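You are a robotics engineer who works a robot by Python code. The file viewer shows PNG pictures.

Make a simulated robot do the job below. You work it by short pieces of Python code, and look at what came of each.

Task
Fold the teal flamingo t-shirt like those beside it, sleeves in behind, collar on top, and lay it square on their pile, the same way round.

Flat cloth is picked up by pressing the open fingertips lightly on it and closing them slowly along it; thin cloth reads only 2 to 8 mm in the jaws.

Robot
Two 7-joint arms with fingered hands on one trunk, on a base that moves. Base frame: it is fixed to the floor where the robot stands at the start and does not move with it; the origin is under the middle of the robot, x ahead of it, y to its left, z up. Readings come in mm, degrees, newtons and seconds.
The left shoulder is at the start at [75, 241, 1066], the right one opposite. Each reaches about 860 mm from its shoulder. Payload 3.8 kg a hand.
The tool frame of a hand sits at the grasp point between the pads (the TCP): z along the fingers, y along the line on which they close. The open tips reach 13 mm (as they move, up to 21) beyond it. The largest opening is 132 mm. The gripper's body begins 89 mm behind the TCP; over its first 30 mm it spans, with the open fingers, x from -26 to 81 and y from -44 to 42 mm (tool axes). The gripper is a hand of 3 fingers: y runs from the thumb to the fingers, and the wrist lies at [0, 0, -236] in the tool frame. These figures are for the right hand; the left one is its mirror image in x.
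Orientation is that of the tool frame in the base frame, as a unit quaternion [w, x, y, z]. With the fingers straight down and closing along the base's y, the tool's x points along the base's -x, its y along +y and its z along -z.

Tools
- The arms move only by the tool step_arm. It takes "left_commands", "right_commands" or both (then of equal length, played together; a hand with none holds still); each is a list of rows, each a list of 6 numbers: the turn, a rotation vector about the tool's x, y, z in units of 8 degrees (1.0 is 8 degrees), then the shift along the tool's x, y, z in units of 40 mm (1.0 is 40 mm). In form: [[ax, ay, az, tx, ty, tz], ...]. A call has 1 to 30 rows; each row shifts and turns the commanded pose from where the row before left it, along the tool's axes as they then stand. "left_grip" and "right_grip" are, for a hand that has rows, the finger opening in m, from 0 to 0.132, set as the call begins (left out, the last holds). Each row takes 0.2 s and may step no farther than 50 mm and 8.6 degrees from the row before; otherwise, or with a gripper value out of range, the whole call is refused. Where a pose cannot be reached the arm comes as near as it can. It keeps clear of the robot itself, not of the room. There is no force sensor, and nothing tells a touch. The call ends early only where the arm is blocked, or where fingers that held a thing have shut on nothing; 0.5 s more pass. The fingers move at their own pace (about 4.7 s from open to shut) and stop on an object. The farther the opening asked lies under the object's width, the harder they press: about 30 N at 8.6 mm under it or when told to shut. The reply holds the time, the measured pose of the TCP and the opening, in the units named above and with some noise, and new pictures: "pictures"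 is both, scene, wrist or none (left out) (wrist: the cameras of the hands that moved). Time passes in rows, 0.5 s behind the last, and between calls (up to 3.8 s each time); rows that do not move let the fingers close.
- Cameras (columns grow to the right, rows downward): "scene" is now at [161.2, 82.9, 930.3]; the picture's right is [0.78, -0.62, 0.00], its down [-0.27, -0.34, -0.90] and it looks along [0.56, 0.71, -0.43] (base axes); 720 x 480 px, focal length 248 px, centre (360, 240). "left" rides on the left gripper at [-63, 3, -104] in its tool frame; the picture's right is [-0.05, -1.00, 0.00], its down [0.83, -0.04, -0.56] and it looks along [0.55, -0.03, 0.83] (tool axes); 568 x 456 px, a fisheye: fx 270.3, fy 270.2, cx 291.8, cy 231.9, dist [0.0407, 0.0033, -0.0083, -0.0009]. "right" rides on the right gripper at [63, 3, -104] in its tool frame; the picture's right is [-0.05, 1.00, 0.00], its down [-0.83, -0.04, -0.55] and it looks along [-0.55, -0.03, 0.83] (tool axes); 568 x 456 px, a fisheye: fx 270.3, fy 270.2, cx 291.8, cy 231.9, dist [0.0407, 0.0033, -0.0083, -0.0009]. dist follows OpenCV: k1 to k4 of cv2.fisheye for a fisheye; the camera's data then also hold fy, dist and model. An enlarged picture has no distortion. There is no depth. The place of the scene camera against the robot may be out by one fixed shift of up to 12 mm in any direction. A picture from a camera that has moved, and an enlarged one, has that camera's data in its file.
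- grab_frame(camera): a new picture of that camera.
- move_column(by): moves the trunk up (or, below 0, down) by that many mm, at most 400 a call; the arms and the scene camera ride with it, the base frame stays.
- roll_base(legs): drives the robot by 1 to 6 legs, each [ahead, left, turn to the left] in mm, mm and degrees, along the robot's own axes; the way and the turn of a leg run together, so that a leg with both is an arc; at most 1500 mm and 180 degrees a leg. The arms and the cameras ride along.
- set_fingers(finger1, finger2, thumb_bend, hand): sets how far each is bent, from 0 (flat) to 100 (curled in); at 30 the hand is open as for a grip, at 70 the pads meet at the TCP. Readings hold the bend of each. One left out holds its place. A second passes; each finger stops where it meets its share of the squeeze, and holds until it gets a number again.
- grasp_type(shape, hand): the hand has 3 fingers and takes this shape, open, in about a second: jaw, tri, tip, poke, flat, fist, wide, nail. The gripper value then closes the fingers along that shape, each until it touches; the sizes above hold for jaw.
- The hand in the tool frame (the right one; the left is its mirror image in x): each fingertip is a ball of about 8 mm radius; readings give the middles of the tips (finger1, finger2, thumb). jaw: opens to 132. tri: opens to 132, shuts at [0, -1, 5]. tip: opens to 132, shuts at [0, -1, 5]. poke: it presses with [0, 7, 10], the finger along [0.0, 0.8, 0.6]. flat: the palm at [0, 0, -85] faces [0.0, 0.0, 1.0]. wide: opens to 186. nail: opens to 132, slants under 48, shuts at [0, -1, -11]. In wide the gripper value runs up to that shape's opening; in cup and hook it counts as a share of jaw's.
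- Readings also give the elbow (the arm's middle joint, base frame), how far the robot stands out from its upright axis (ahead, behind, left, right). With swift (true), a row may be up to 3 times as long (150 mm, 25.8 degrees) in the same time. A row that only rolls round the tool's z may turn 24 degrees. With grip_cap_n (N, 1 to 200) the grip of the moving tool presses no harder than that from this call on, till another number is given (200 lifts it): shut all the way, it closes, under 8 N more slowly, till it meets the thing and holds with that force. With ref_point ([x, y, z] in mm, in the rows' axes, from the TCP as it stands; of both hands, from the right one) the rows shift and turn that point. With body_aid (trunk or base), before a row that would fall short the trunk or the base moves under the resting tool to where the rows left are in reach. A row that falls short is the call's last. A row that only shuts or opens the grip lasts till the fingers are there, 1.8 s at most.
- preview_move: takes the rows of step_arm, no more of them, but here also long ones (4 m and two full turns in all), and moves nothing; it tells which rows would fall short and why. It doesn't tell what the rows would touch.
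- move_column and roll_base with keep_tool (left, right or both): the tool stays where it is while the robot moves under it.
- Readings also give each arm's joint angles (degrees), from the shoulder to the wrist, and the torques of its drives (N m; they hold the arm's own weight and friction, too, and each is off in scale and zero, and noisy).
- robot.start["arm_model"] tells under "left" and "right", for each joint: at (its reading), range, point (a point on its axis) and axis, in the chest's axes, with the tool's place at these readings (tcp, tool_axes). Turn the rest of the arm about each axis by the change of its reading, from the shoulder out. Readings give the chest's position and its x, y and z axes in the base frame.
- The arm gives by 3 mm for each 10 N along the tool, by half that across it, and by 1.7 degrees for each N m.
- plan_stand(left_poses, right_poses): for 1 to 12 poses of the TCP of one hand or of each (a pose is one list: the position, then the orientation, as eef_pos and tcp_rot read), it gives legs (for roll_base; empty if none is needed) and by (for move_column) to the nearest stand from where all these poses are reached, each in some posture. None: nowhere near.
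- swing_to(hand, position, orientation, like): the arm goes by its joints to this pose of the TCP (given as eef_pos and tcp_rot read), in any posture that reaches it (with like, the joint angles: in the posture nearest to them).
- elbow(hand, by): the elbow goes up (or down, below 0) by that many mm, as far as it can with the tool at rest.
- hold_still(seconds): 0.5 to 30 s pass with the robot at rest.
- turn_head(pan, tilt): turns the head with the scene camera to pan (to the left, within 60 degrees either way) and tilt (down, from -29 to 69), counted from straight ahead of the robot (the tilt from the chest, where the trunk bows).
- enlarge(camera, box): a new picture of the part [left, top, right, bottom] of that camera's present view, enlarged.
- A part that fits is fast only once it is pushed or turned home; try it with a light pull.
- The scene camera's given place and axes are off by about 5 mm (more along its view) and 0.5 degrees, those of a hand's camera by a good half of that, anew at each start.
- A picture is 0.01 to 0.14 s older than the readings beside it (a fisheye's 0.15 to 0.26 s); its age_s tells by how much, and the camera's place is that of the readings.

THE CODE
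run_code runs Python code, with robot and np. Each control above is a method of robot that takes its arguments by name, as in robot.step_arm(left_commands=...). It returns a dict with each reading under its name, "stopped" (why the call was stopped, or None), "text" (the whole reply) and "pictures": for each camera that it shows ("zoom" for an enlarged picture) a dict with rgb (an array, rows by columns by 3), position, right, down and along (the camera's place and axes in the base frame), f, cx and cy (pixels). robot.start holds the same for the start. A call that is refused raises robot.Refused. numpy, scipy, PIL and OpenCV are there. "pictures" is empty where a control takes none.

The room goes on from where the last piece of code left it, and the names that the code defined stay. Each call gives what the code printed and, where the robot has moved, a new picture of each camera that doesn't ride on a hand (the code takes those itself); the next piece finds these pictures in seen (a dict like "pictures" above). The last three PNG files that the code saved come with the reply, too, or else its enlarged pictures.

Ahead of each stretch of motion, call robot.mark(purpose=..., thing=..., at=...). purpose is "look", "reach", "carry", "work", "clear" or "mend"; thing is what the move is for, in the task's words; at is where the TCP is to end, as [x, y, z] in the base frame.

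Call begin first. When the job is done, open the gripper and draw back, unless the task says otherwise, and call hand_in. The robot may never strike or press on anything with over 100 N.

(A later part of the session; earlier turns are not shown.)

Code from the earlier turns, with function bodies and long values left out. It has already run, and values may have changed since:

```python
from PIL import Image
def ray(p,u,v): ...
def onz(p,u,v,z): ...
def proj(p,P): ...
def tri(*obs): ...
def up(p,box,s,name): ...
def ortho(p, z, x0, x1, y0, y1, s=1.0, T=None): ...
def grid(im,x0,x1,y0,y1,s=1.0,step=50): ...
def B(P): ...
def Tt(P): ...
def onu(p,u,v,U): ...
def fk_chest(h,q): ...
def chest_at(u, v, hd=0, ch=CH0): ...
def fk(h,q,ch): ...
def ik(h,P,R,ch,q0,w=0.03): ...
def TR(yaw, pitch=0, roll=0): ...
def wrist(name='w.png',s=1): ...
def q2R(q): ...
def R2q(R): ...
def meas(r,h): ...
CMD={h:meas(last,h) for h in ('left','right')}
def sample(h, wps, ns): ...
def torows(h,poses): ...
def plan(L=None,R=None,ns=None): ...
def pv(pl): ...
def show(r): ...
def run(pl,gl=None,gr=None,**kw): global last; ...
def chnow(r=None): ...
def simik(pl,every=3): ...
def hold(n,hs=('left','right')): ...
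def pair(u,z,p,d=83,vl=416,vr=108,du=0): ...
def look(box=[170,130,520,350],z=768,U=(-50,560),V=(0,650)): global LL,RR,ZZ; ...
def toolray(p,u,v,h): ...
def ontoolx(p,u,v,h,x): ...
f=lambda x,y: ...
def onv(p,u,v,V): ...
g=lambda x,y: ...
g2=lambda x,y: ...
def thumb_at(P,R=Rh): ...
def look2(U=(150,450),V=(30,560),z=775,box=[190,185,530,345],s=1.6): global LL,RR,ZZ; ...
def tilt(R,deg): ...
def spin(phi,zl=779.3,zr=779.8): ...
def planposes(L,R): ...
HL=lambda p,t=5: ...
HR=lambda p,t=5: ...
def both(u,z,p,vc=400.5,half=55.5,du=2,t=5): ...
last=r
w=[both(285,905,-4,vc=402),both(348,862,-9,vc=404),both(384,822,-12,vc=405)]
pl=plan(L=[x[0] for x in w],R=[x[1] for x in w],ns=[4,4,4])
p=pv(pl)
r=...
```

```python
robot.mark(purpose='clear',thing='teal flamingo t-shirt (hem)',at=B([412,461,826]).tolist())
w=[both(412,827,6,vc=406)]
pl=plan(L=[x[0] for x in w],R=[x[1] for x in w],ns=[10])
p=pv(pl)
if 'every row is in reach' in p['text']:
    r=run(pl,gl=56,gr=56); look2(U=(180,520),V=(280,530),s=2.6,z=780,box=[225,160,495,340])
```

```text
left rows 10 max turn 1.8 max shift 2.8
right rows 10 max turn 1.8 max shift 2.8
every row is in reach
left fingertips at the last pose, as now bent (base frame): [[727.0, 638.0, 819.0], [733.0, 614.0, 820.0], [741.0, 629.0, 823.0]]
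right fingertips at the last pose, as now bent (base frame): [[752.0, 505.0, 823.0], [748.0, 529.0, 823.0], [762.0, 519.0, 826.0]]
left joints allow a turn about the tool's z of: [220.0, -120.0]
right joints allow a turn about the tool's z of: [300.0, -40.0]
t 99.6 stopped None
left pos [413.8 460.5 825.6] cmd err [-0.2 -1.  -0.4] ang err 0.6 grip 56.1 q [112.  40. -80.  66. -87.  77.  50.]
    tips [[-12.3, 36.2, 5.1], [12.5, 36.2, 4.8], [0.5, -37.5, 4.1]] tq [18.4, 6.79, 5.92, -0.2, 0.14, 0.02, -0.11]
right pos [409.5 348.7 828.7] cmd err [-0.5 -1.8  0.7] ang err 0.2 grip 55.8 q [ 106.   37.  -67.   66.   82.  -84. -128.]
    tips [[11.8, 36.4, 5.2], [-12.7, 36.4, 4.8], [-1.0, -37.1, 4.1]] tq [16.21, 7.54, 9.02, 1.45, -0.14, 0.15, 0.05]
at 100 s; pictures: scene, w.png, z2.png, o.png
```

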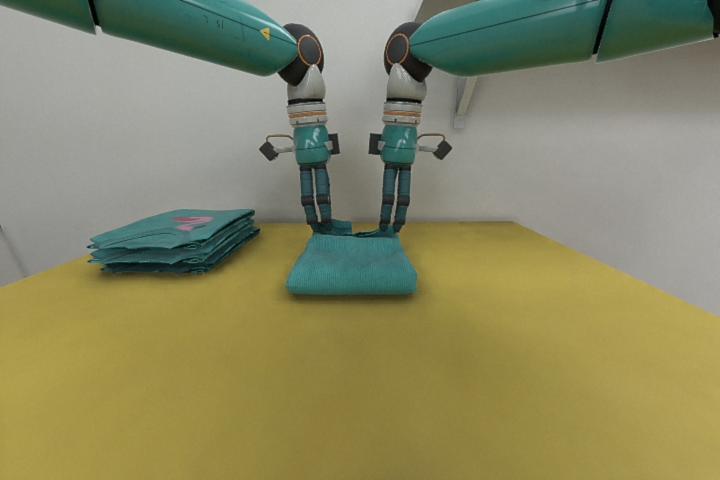

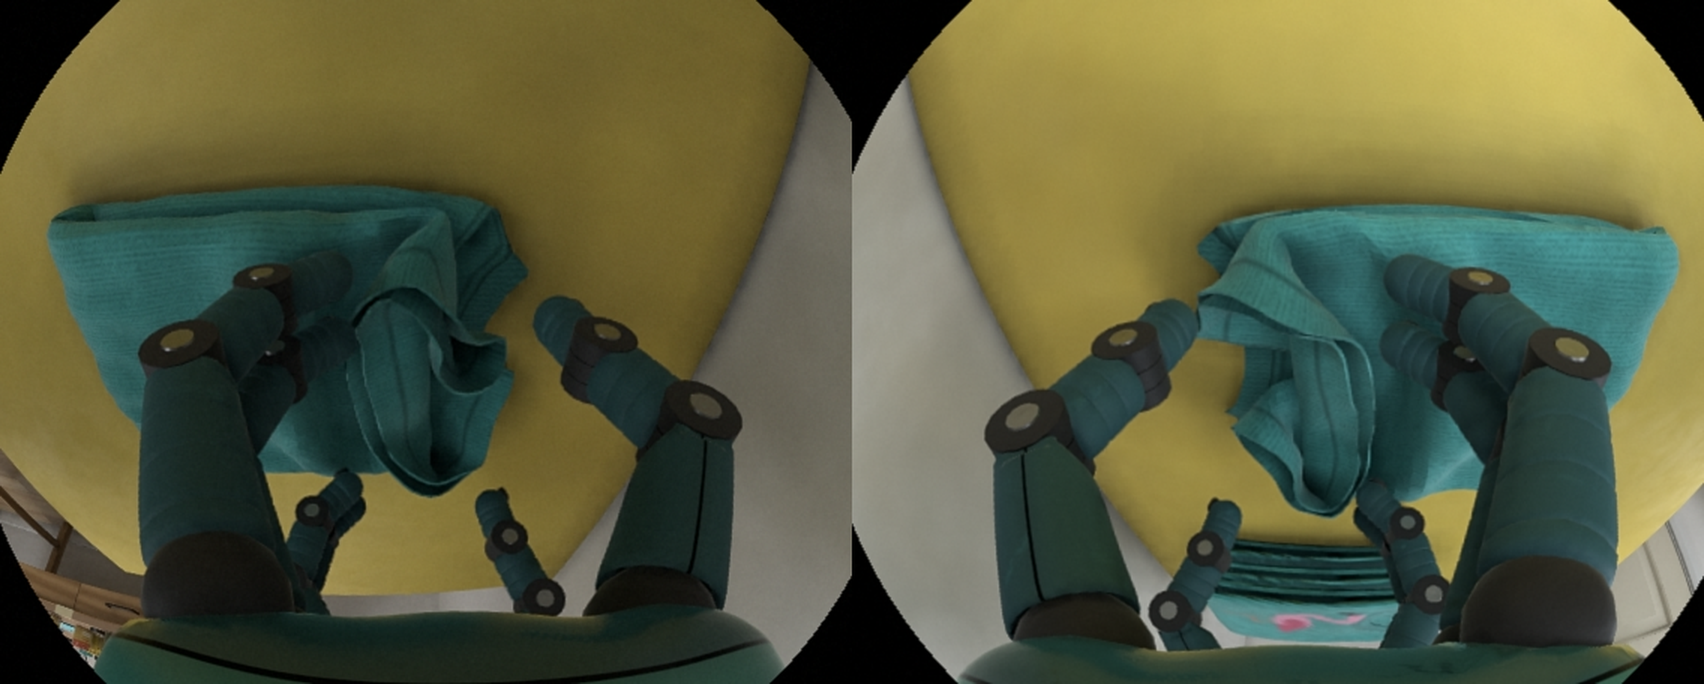

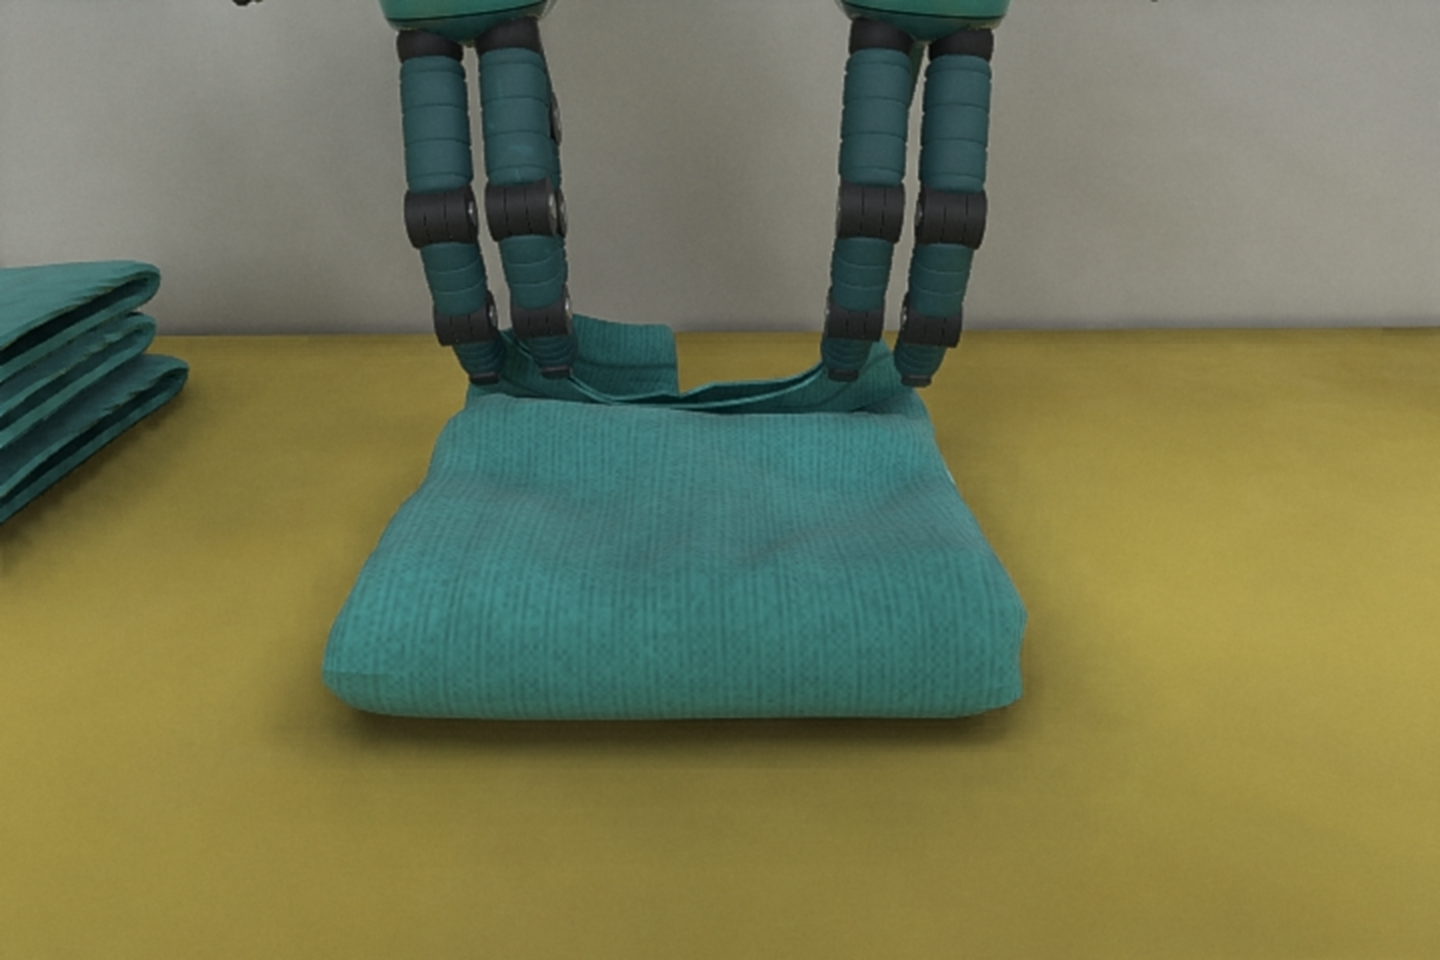

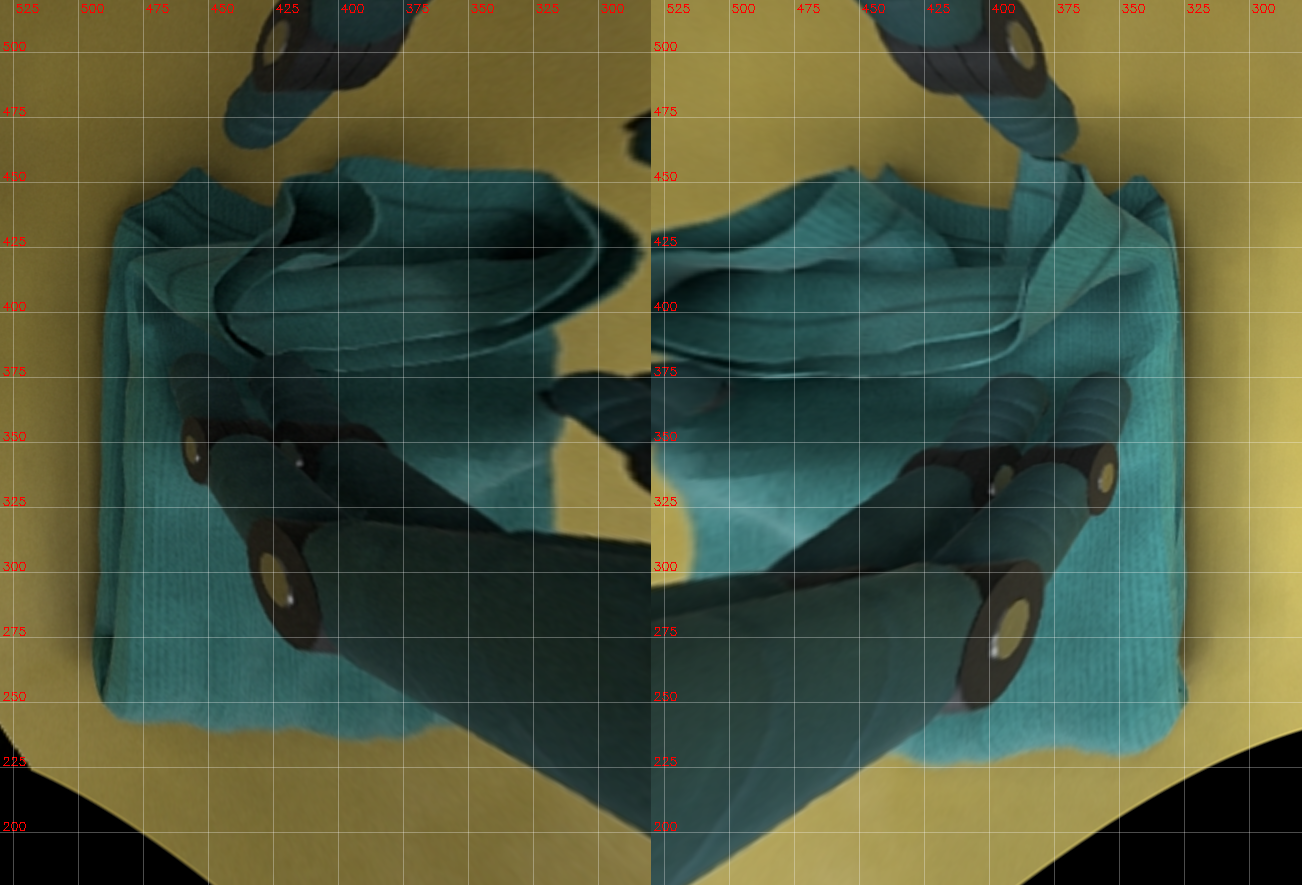

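```python
robot.mark(purpose='work',thing='teal flamingo t-shirt (smooth the hem flat)',at=B([468,460,814]).tolist())
w=[both(420,821,10,vc=406,half=54),both(444,821,15,vc=406,half=54),both(468,813,15,vc=406,half=54)]
pl=plan(L=[x[0] for x in w],R=[x[1] for x in w],ns=[2,4,4])
p=pv(pl)
if 'every row is in reach' in p['text']:
    r=run(pl); look2(U=(180,520),V=(280,530),s=2.6,z=780,box=[225,160,495,340])
```

```text
left rows 10 max turn 2.0 max shift 6.7
right rows 10 max turn 2.0 max shift 6.7
every row is in reach
left fingertips at the last pose, as now bent (base frame): [[756.0, 641.0, 796.0], [761.0, 618.0, 799.0], [827.0, 646.0, 817.0]]
right fingertips at the last pose, as now bent (base frame): [[779.0, 513.0, 800.0], [775.0, 537.0, 802.0], [846.0, 537.0, 821.0]]
left joints allow a turn about the tool's z of: [220.0, -120.0]
right joints allow a turn about the tool's z of: [350.0, -40.0]
t 102.1 stopped None
left pos [469.4 458.7 811.6] cmd err [-0.6 -1.3 -0.4] ang err 0.5 grip 56.1 q [112.  35. -81.  57. -94.  69.  47.]
    tips [[-12.3, 36.2, 5.1], [12.5, 36.2, 4.8], [0.5, -37.5, 4.1]] tq [19.69, 7.41, 5.06, 0.05, -0.08, -0.15, -0.08]
right pos [465.3 349.9 815. ] cmd err [-0.7 -2.1  1. ] ang err 0.1 grip 55.8 q [ 106.   33.  -68.   57.   75.  -76. -132.]
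    tips [[11.8, 36.4, 5.2], [-12.7, 36.4, 4.8], [-1.0, -37.1, 4.1]] tq [17.58, 6.42, 7.86, 0.68, -0.24, 0.19, -0.05]
at 102 s; pictures: scene, w.png, z2.png, o.png
```

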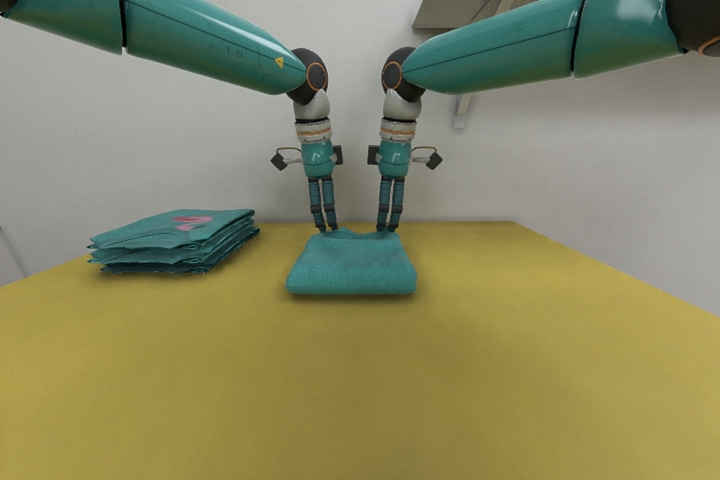

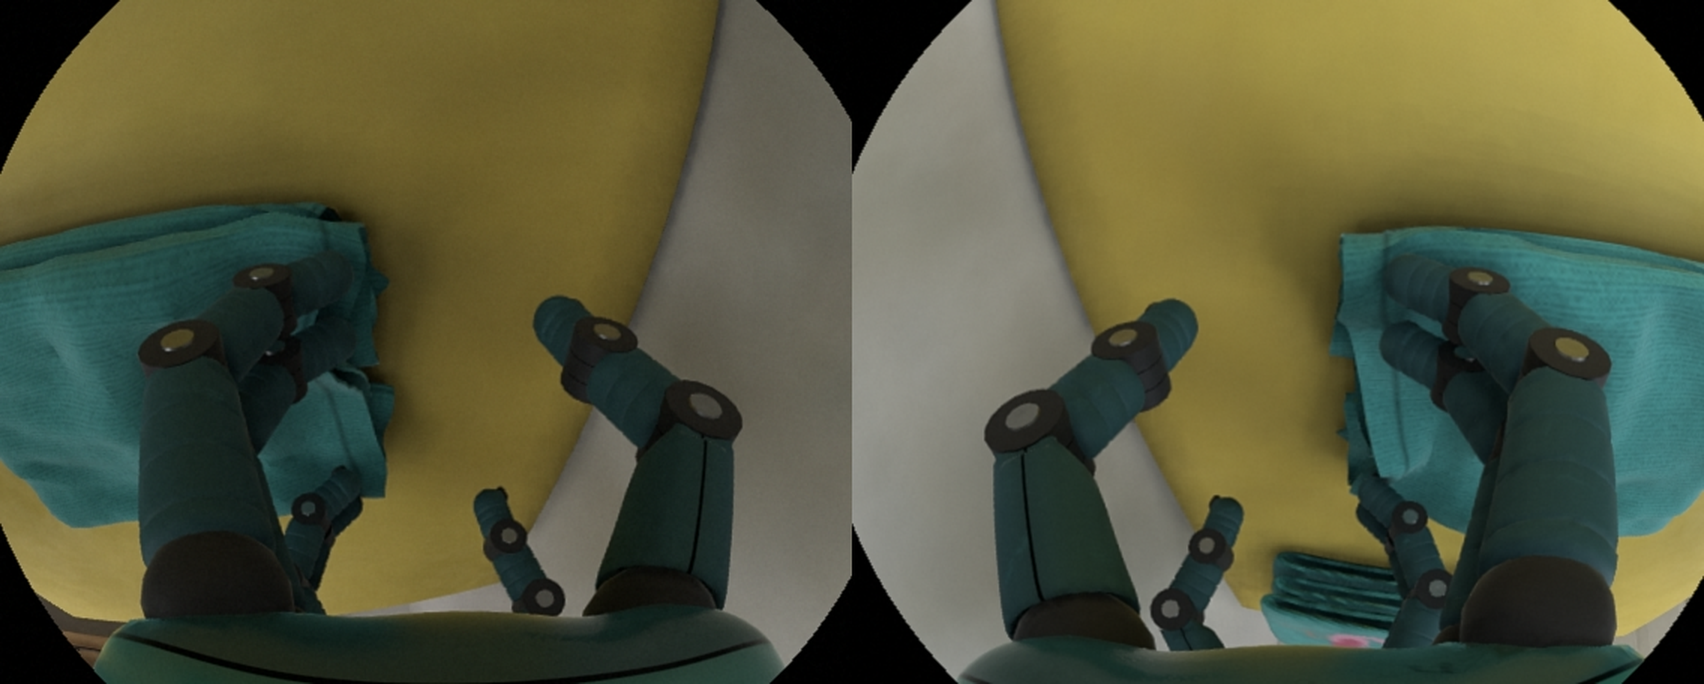

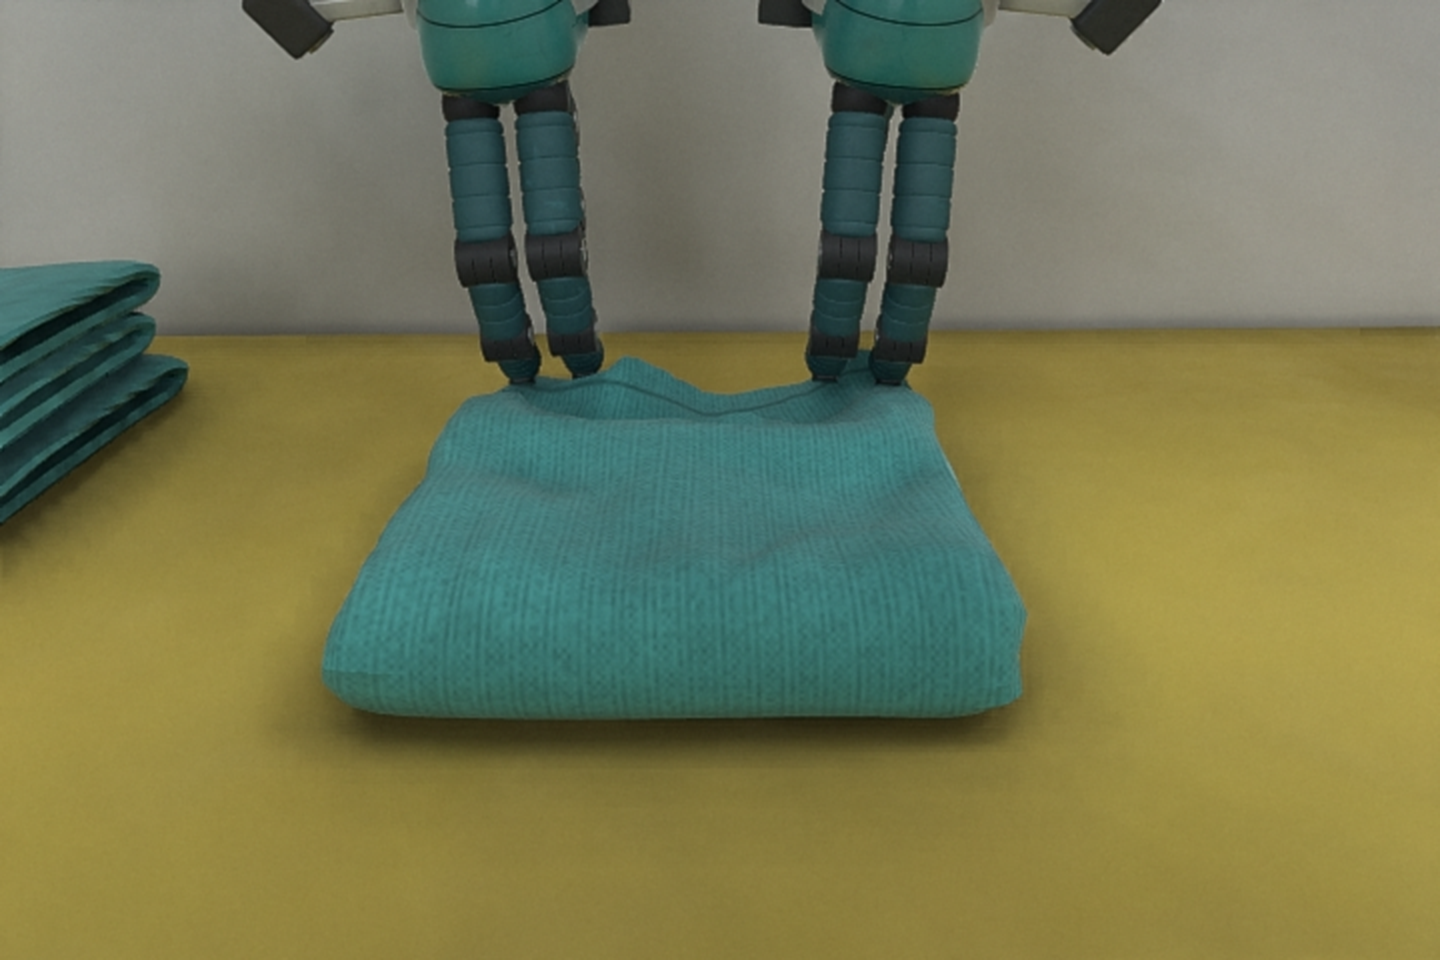

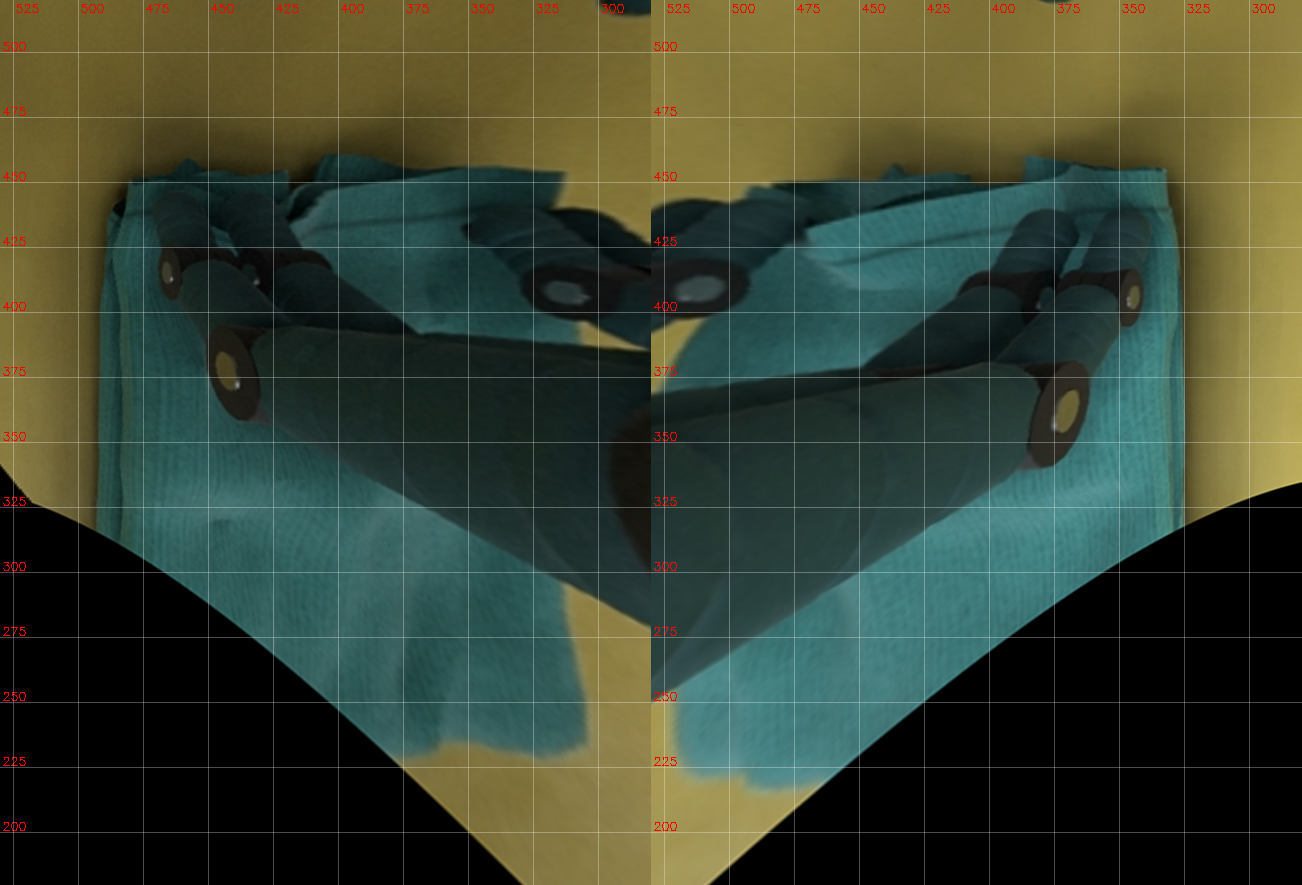

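```python
robot.mark(purpose='reach',thing='folded teal flamingo t-shirt (open end)',at=B([396,462,782]).tolist())
pl=plan(L=[((455,461,830),HL(11)),((405,463,828),HL(2)),((396,464,812),HL(0)),((396,464,781.5),HL(0))],
        R=[((452,351,832),HR(11)),((405,351,830),HR(2)),((397,351,814),HR(0)),((397,351,784),HR(0))],ns=[2,3,2,5])
p=pv(pl)
if 'every row is in reach' in p['text']:
    r=run(pl); look2(U=(180,520),V=(280,530),s=2.6,z=775,box=[225,160,495,340])
```

```text
left rows 12 max turn 3.0 max shift 20.3
right rows 12 max turn 3.0 max shift 19.2
every row is in reach
left fingertips at the last pose, as now bent (base frame): [[680.0, 630.0, 775.0], [685.0, 607.0, 777.0], [754.0, 634.0, 777.0]]
right fingertips at the last pose, as now bent (base frame): [[710.0, 497.0, 778.0], [705.0, 520.0, 781.0], [779.0, 523.0, 781.0]]
left joints allow a turn about the tool's z of: [220.0, -120.0]
right joints allow a turn about the tool's z of: [310.0, -40.0]
t 104.9 stopped None
left pos [394.7 462.6 783.9] cmd err [-1.3 -1.4  2.4] ang err 0.5 grip 56.4 q [108.  37. -80.  62. -85.  78.  47.]
    tips [[-12.3, 36.2, 5.1], [12.5, 36.2, 4.8], [0.5, -37.5, 4.1]] tq [16.36, 5.55, 4.23, -0.24, -0.05, -0.09, -0.14]
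right pos [396.1 349.4 787.4] cmd err [-0.9 -1.6  3.4] ang err 0.5 grip 55.8 q [ 103.   34.  -67.   60.   84.  -85. -132.]
    tips [[11.8, 36.4, 5.2], [-12.7, 36.4, 4.8], [-1.0, -37.1, 4.1]] tq [14.51, 5.27, 6.66, 0.52, -0.04, -0.05, -0.07]
at 105 s; pictures: scene, w.png, z2.png, o.png
```

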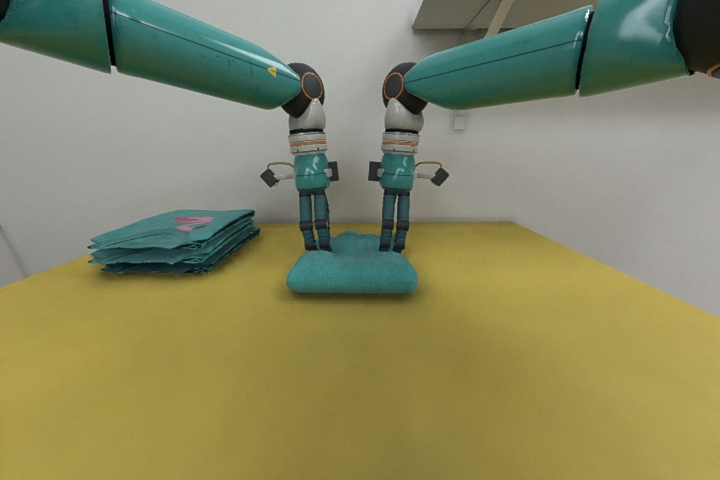

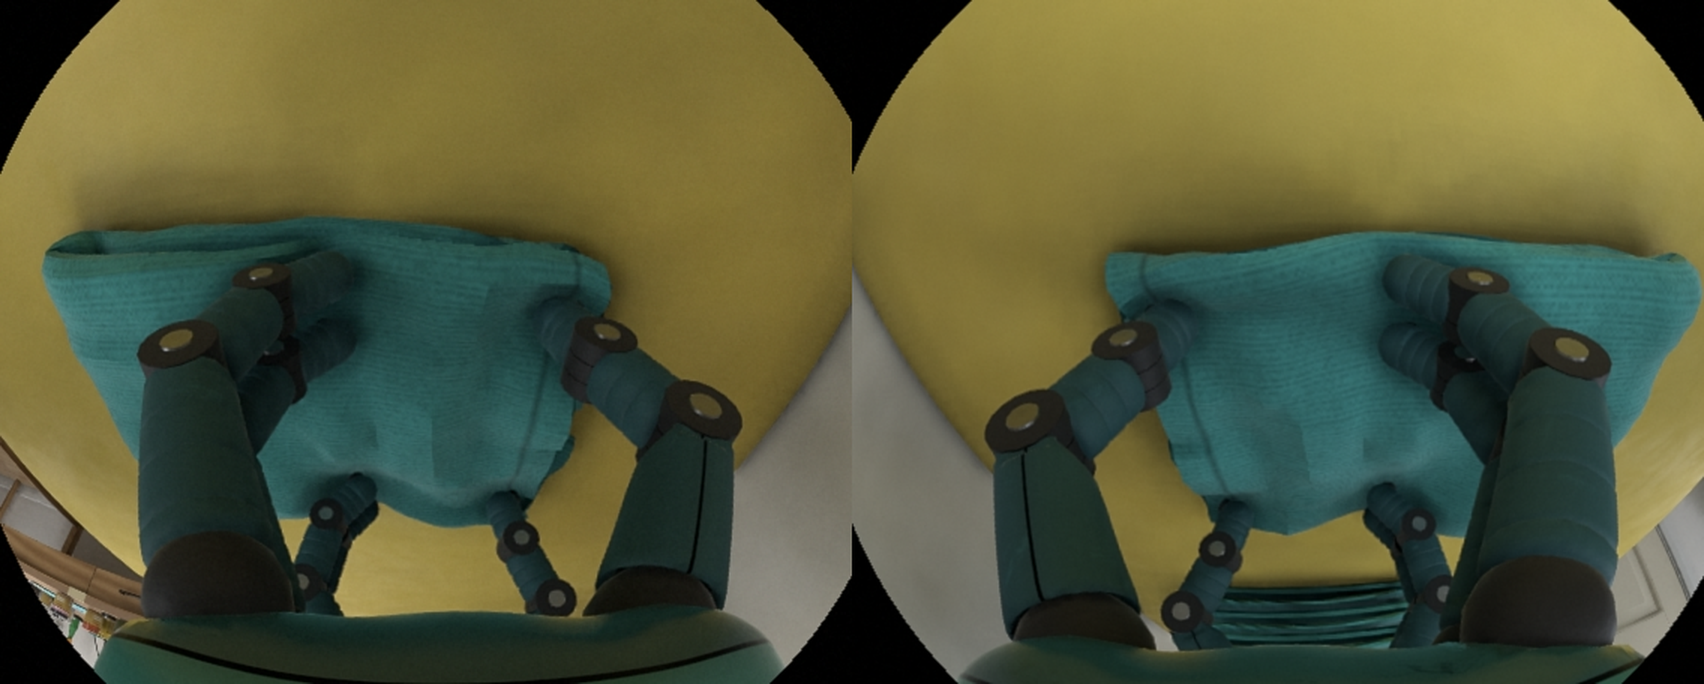

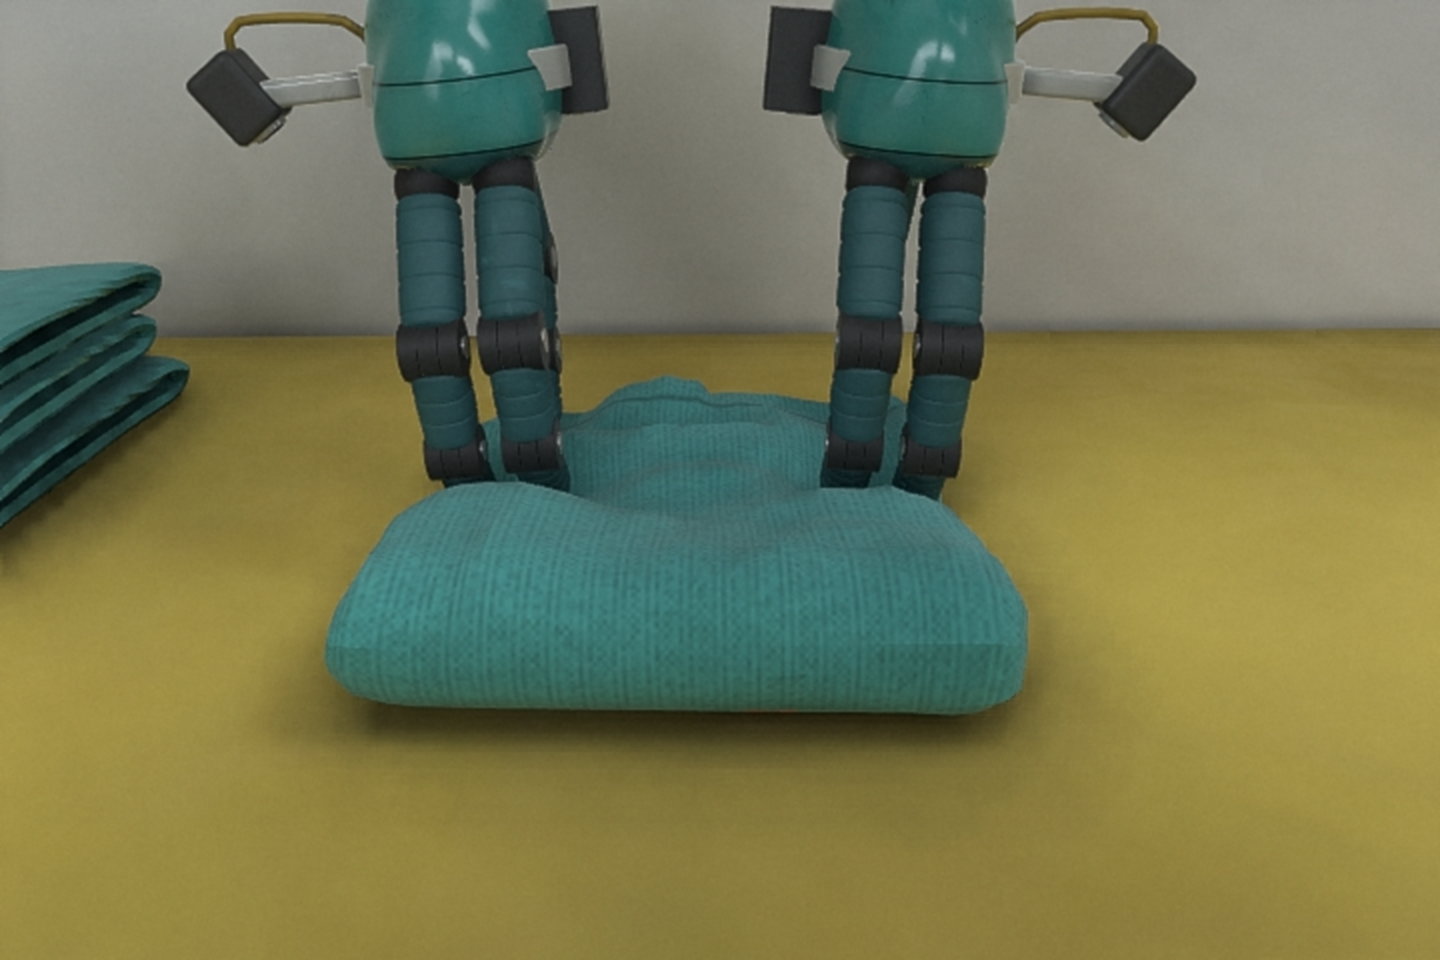

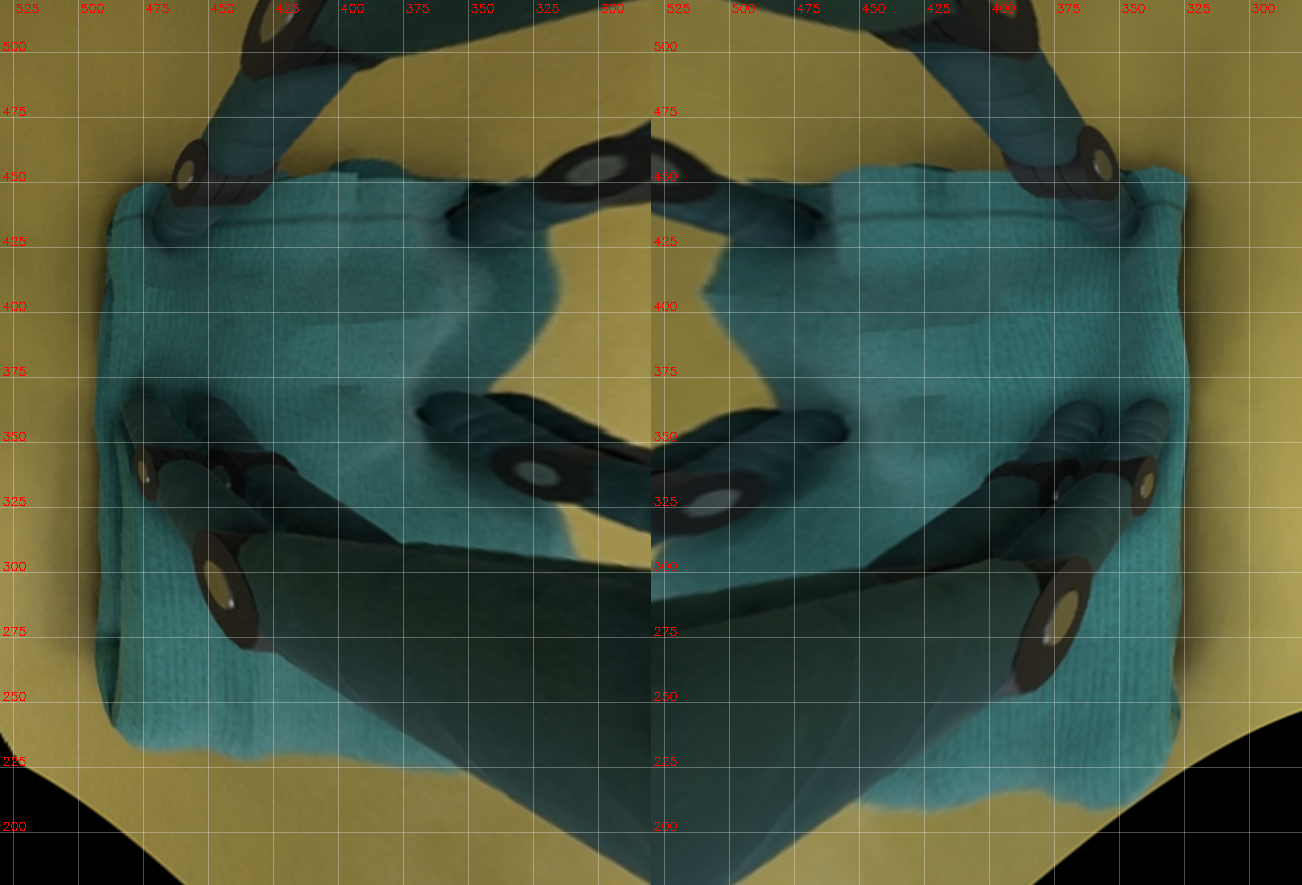

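```python
pl=plan(L=[((396,464,780.5),HL(-2))],R=[((397,351,783.5),HR(-2))],ns=[1])
r=run(pl)
r=run(hold(3),gl=0,gr=0); look2(U=(180,520),V=(280,530),s=2.6,z=775,box=[225,160,495,340])
a_=robot.enlarge(camera='left',box=[200,110,400,310])['pictures']['zoom']['rgb']; b_=robot.enlarge(camera='right',box=[180,110,380,310])['pictures']['zoom']['rgb']
Image.fromarray(np.hstack([a_,b_])).resize((1600,800),Image.LANCZOS).save('o.png')
```

```text
left rows 1 max turn 2.0 max shift 1.0
right rows 1 max turn 2.0 max shift 0.5
left joints allow a turn about the tool's z of: [210.0, -130.0]
right joints allow a turn about the tool's z of: [310.0, -30.0]
t 105.9 stopped None
left pos [395.  462.5 783. ] cmd err [-1.  -1.5  2.5] ang err 0.6 grip 56.1 q [108.  36. -79.  58. -84.  80.  45.]
    tips [[-12.3, 36.2, 5.1], [11.8, 35.8, 6.1], [0.5, -37.5, 4.1]] tq [16.12, 6.11, 3.86, 0.12, -0.18, -0.19, -0.11]
right pos [396.4 349.3 786.9] cmd err [-0.6 -1.7  3.4] ang err 0.4 grip 55.8 q [ 104.   32.  -67.   56.   85.  -86. -134.]
    tips [[12.1, 35.4, 6.4], [-11.7, 35.5, 6.2], [-0.6, -37.6, 2.8]] tq [13.79, 5.37, 5.77, 1.4, 0.03, -0.1, 0.01]
left joints allow a turn about the tool's z of: [210.0, -130.0]
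right joints allow a turn about the tool's z of: [310.0, -30.0]
t 109.6 stopped None
left pos [395.1 462.  782.6] cmd err [-0.9 -2.   2.1] ang err 0.6 grip 11.6 q [108.  36. -80.  58. -84.  80.  45.]
    tips [[-11.4, 13.8, 4.5], [11.8, 13.0, 5.9], [0.3, -10.4, 3.3]] tq [16.29, 6.91, 3.89, -0.3, -0.23, 0.14, -0.1]
right pos [396.  350.1 787.2] cmd err [-1.  -0.9  3.7] ang err 0.4 grip 10.5 q [ 104.   32.  -67.   57.   85.  -86. -134.]
    tips [[11.7, 6.2, 4.9], [-11.8, 7.5, 4.1], [-0.4, -16.0, 3.2]] tq [14.07, 6.15, 5.52, 0.1, -0.38, -0.11, -0.01]
at 112 s; pictures: scene, w.png, z2.png, o.png
```

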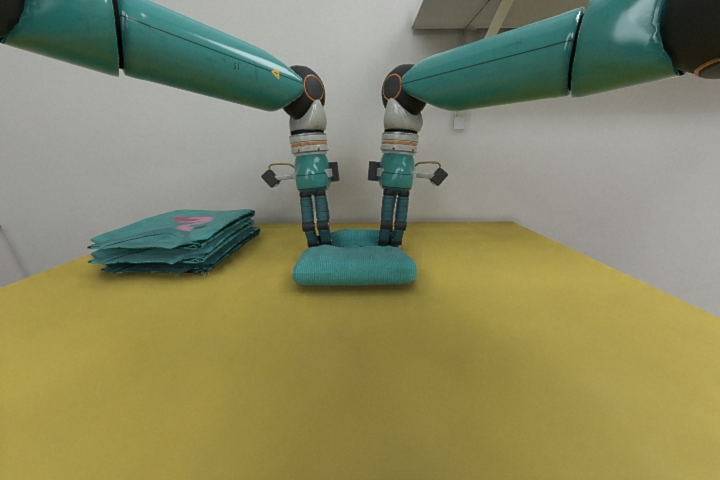

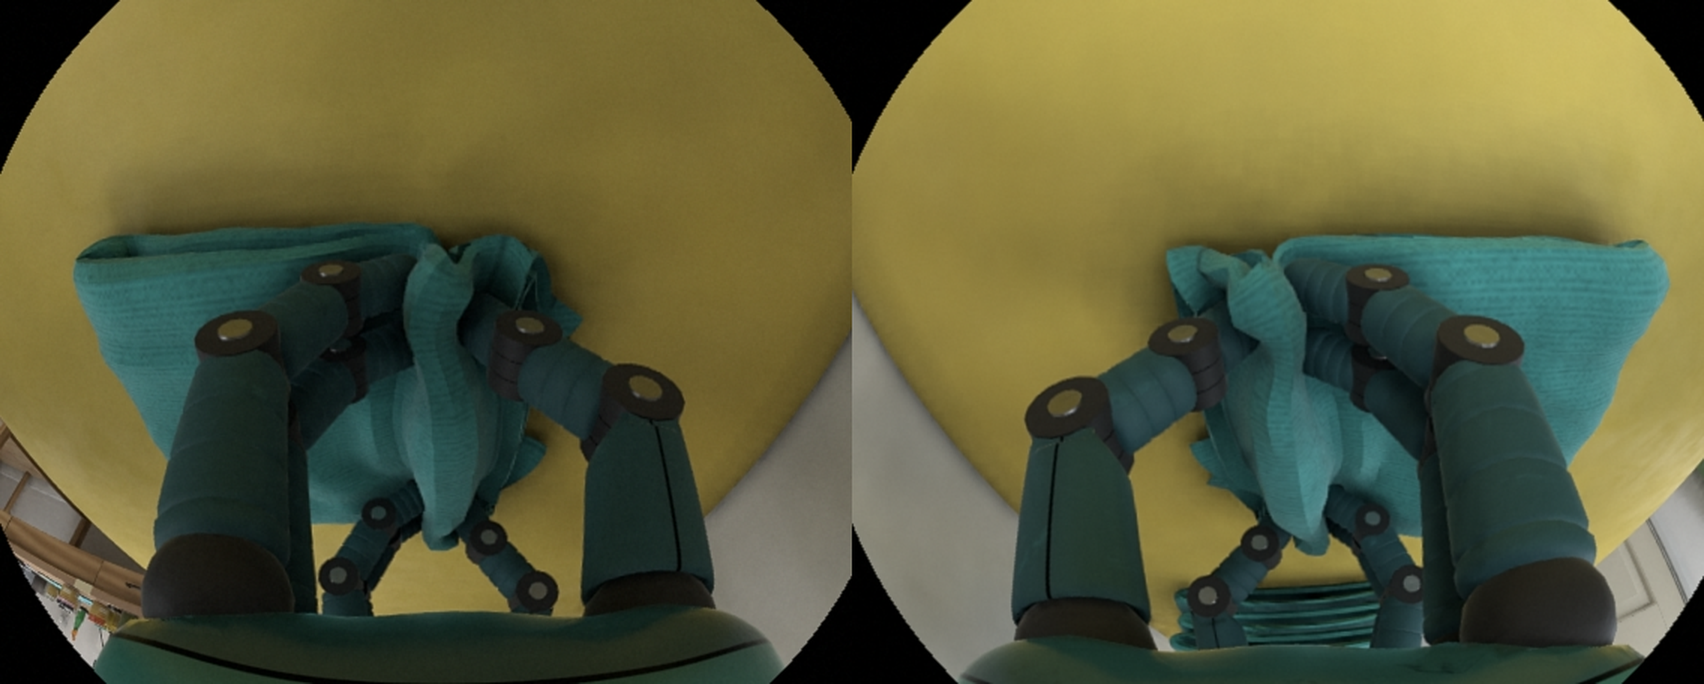

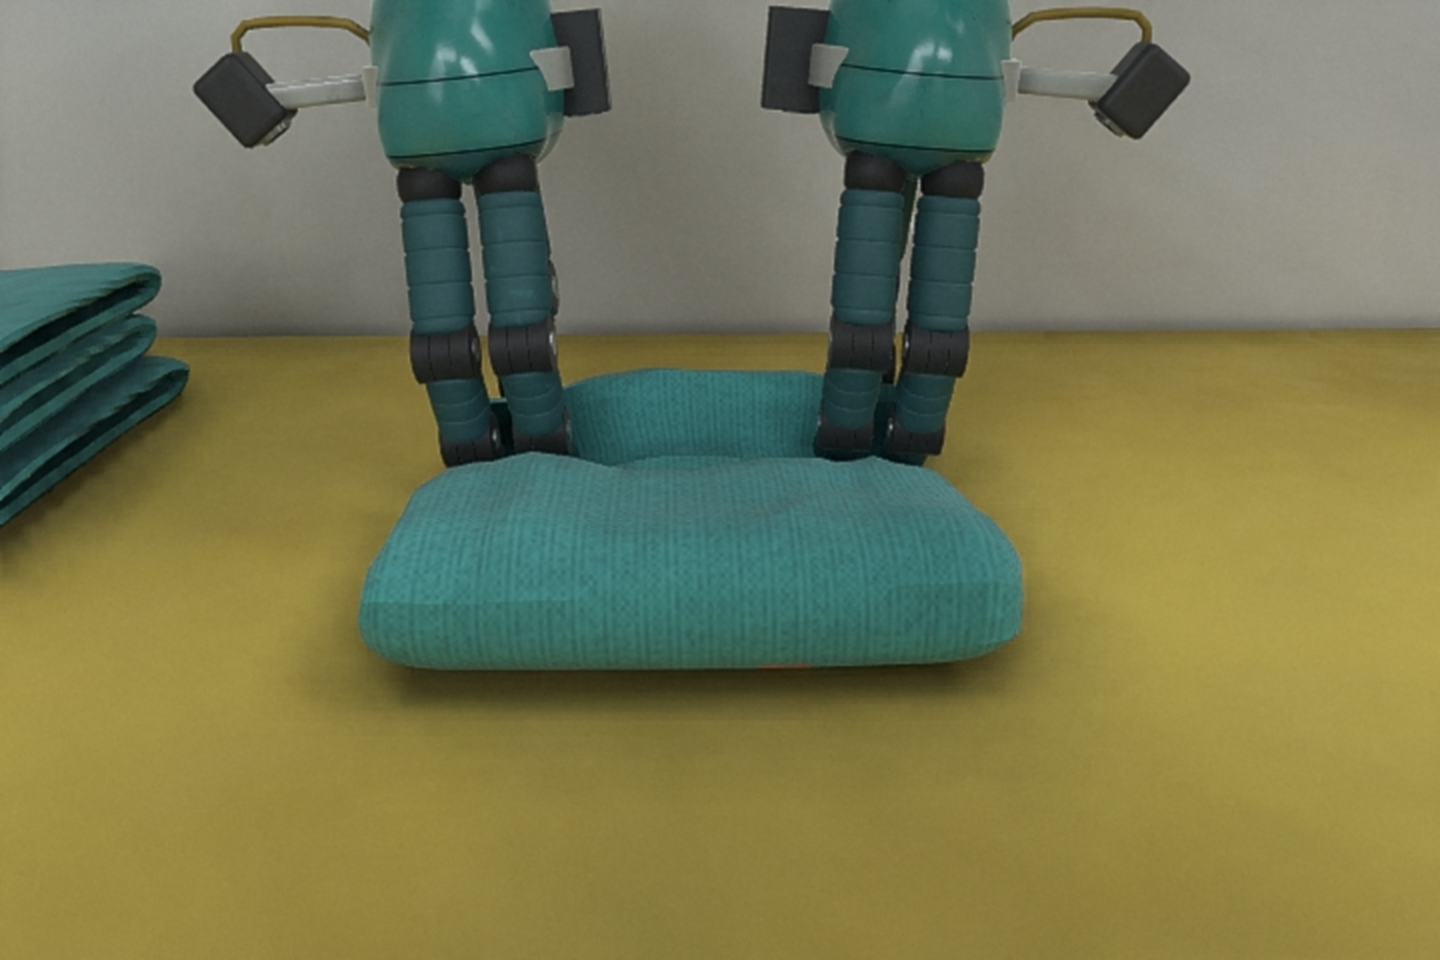

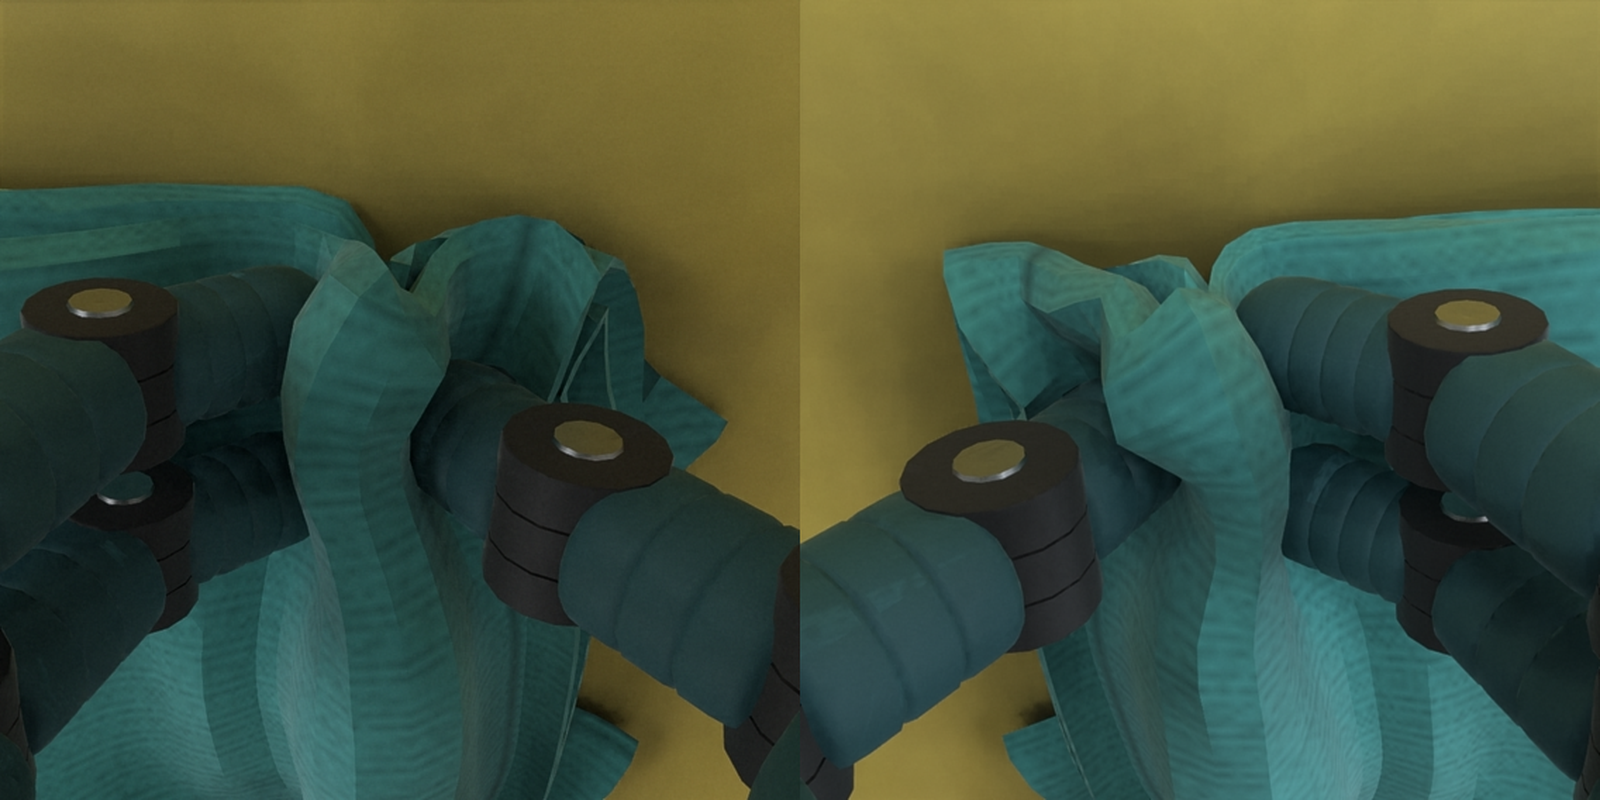

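```python
robot.mark(purpose='carry',thing='folded teal flamingo t-shirt (onto the pile)',at=B([410,768,860]).tolist())
def bo(u,z,p,vc=407.5,half=56.5,t=5): return ((u-0.5,vc+half,z-1.5),HL(p,t)),((u+0.5,vc-half,z+1.5),HR(p,t))
w=[bo(394,797,0),bo(378,838,5)]
pl=plan(L=[x[0] for x in w],R=[x[1] for x in w],ns=[2,3])
r=run(pl); look2(U=(180,520),V=(280,530),s=2.6,z=775,box=[225,160,495,340])
```

```text
left rows 5 max turn 1.7 max shift 17.8
right rows 5 max turn 1.7 max shift 17.8
left joints allow a turn about the tool's z of: [230.0, -110.0]
right joints allow a turn about the tool's z of: [310.0, -50.0]
t 113.1 stopped None
left pos [377.6 463.6 836.6] cmd err [ 0.1 -0.4  0.1] ang err 0.3 grip 11.2 q [113.  45. -81.  78. -87.  77.  58.]
    tips [[-12.4, 13.8, 4.0], [11.8, 13.0, 5.9], [0.3, -10.4, 3.3]] tq [17.4, 7.38, 5.72, -0.36, -0.18, 0.19, -0.09]
right pos [378.4 350.2 840.3] cmd err [-0.1 -0.8  0.8] ang err 0.4 grip 10.5 q [ 105.   40.  -65.   76.   82.  -88. -122.]
    tips [[11.8, 4.7, 5.2], [-11.5, 7.1, 3.7], [-0.4, -16.0, 3.2]] tq [16.39, 7.57, 8.88, -0.23, -0.22, -0.1, -0.04]
at 114 s; pictures: scene, w.png, z2.png, o.png
```

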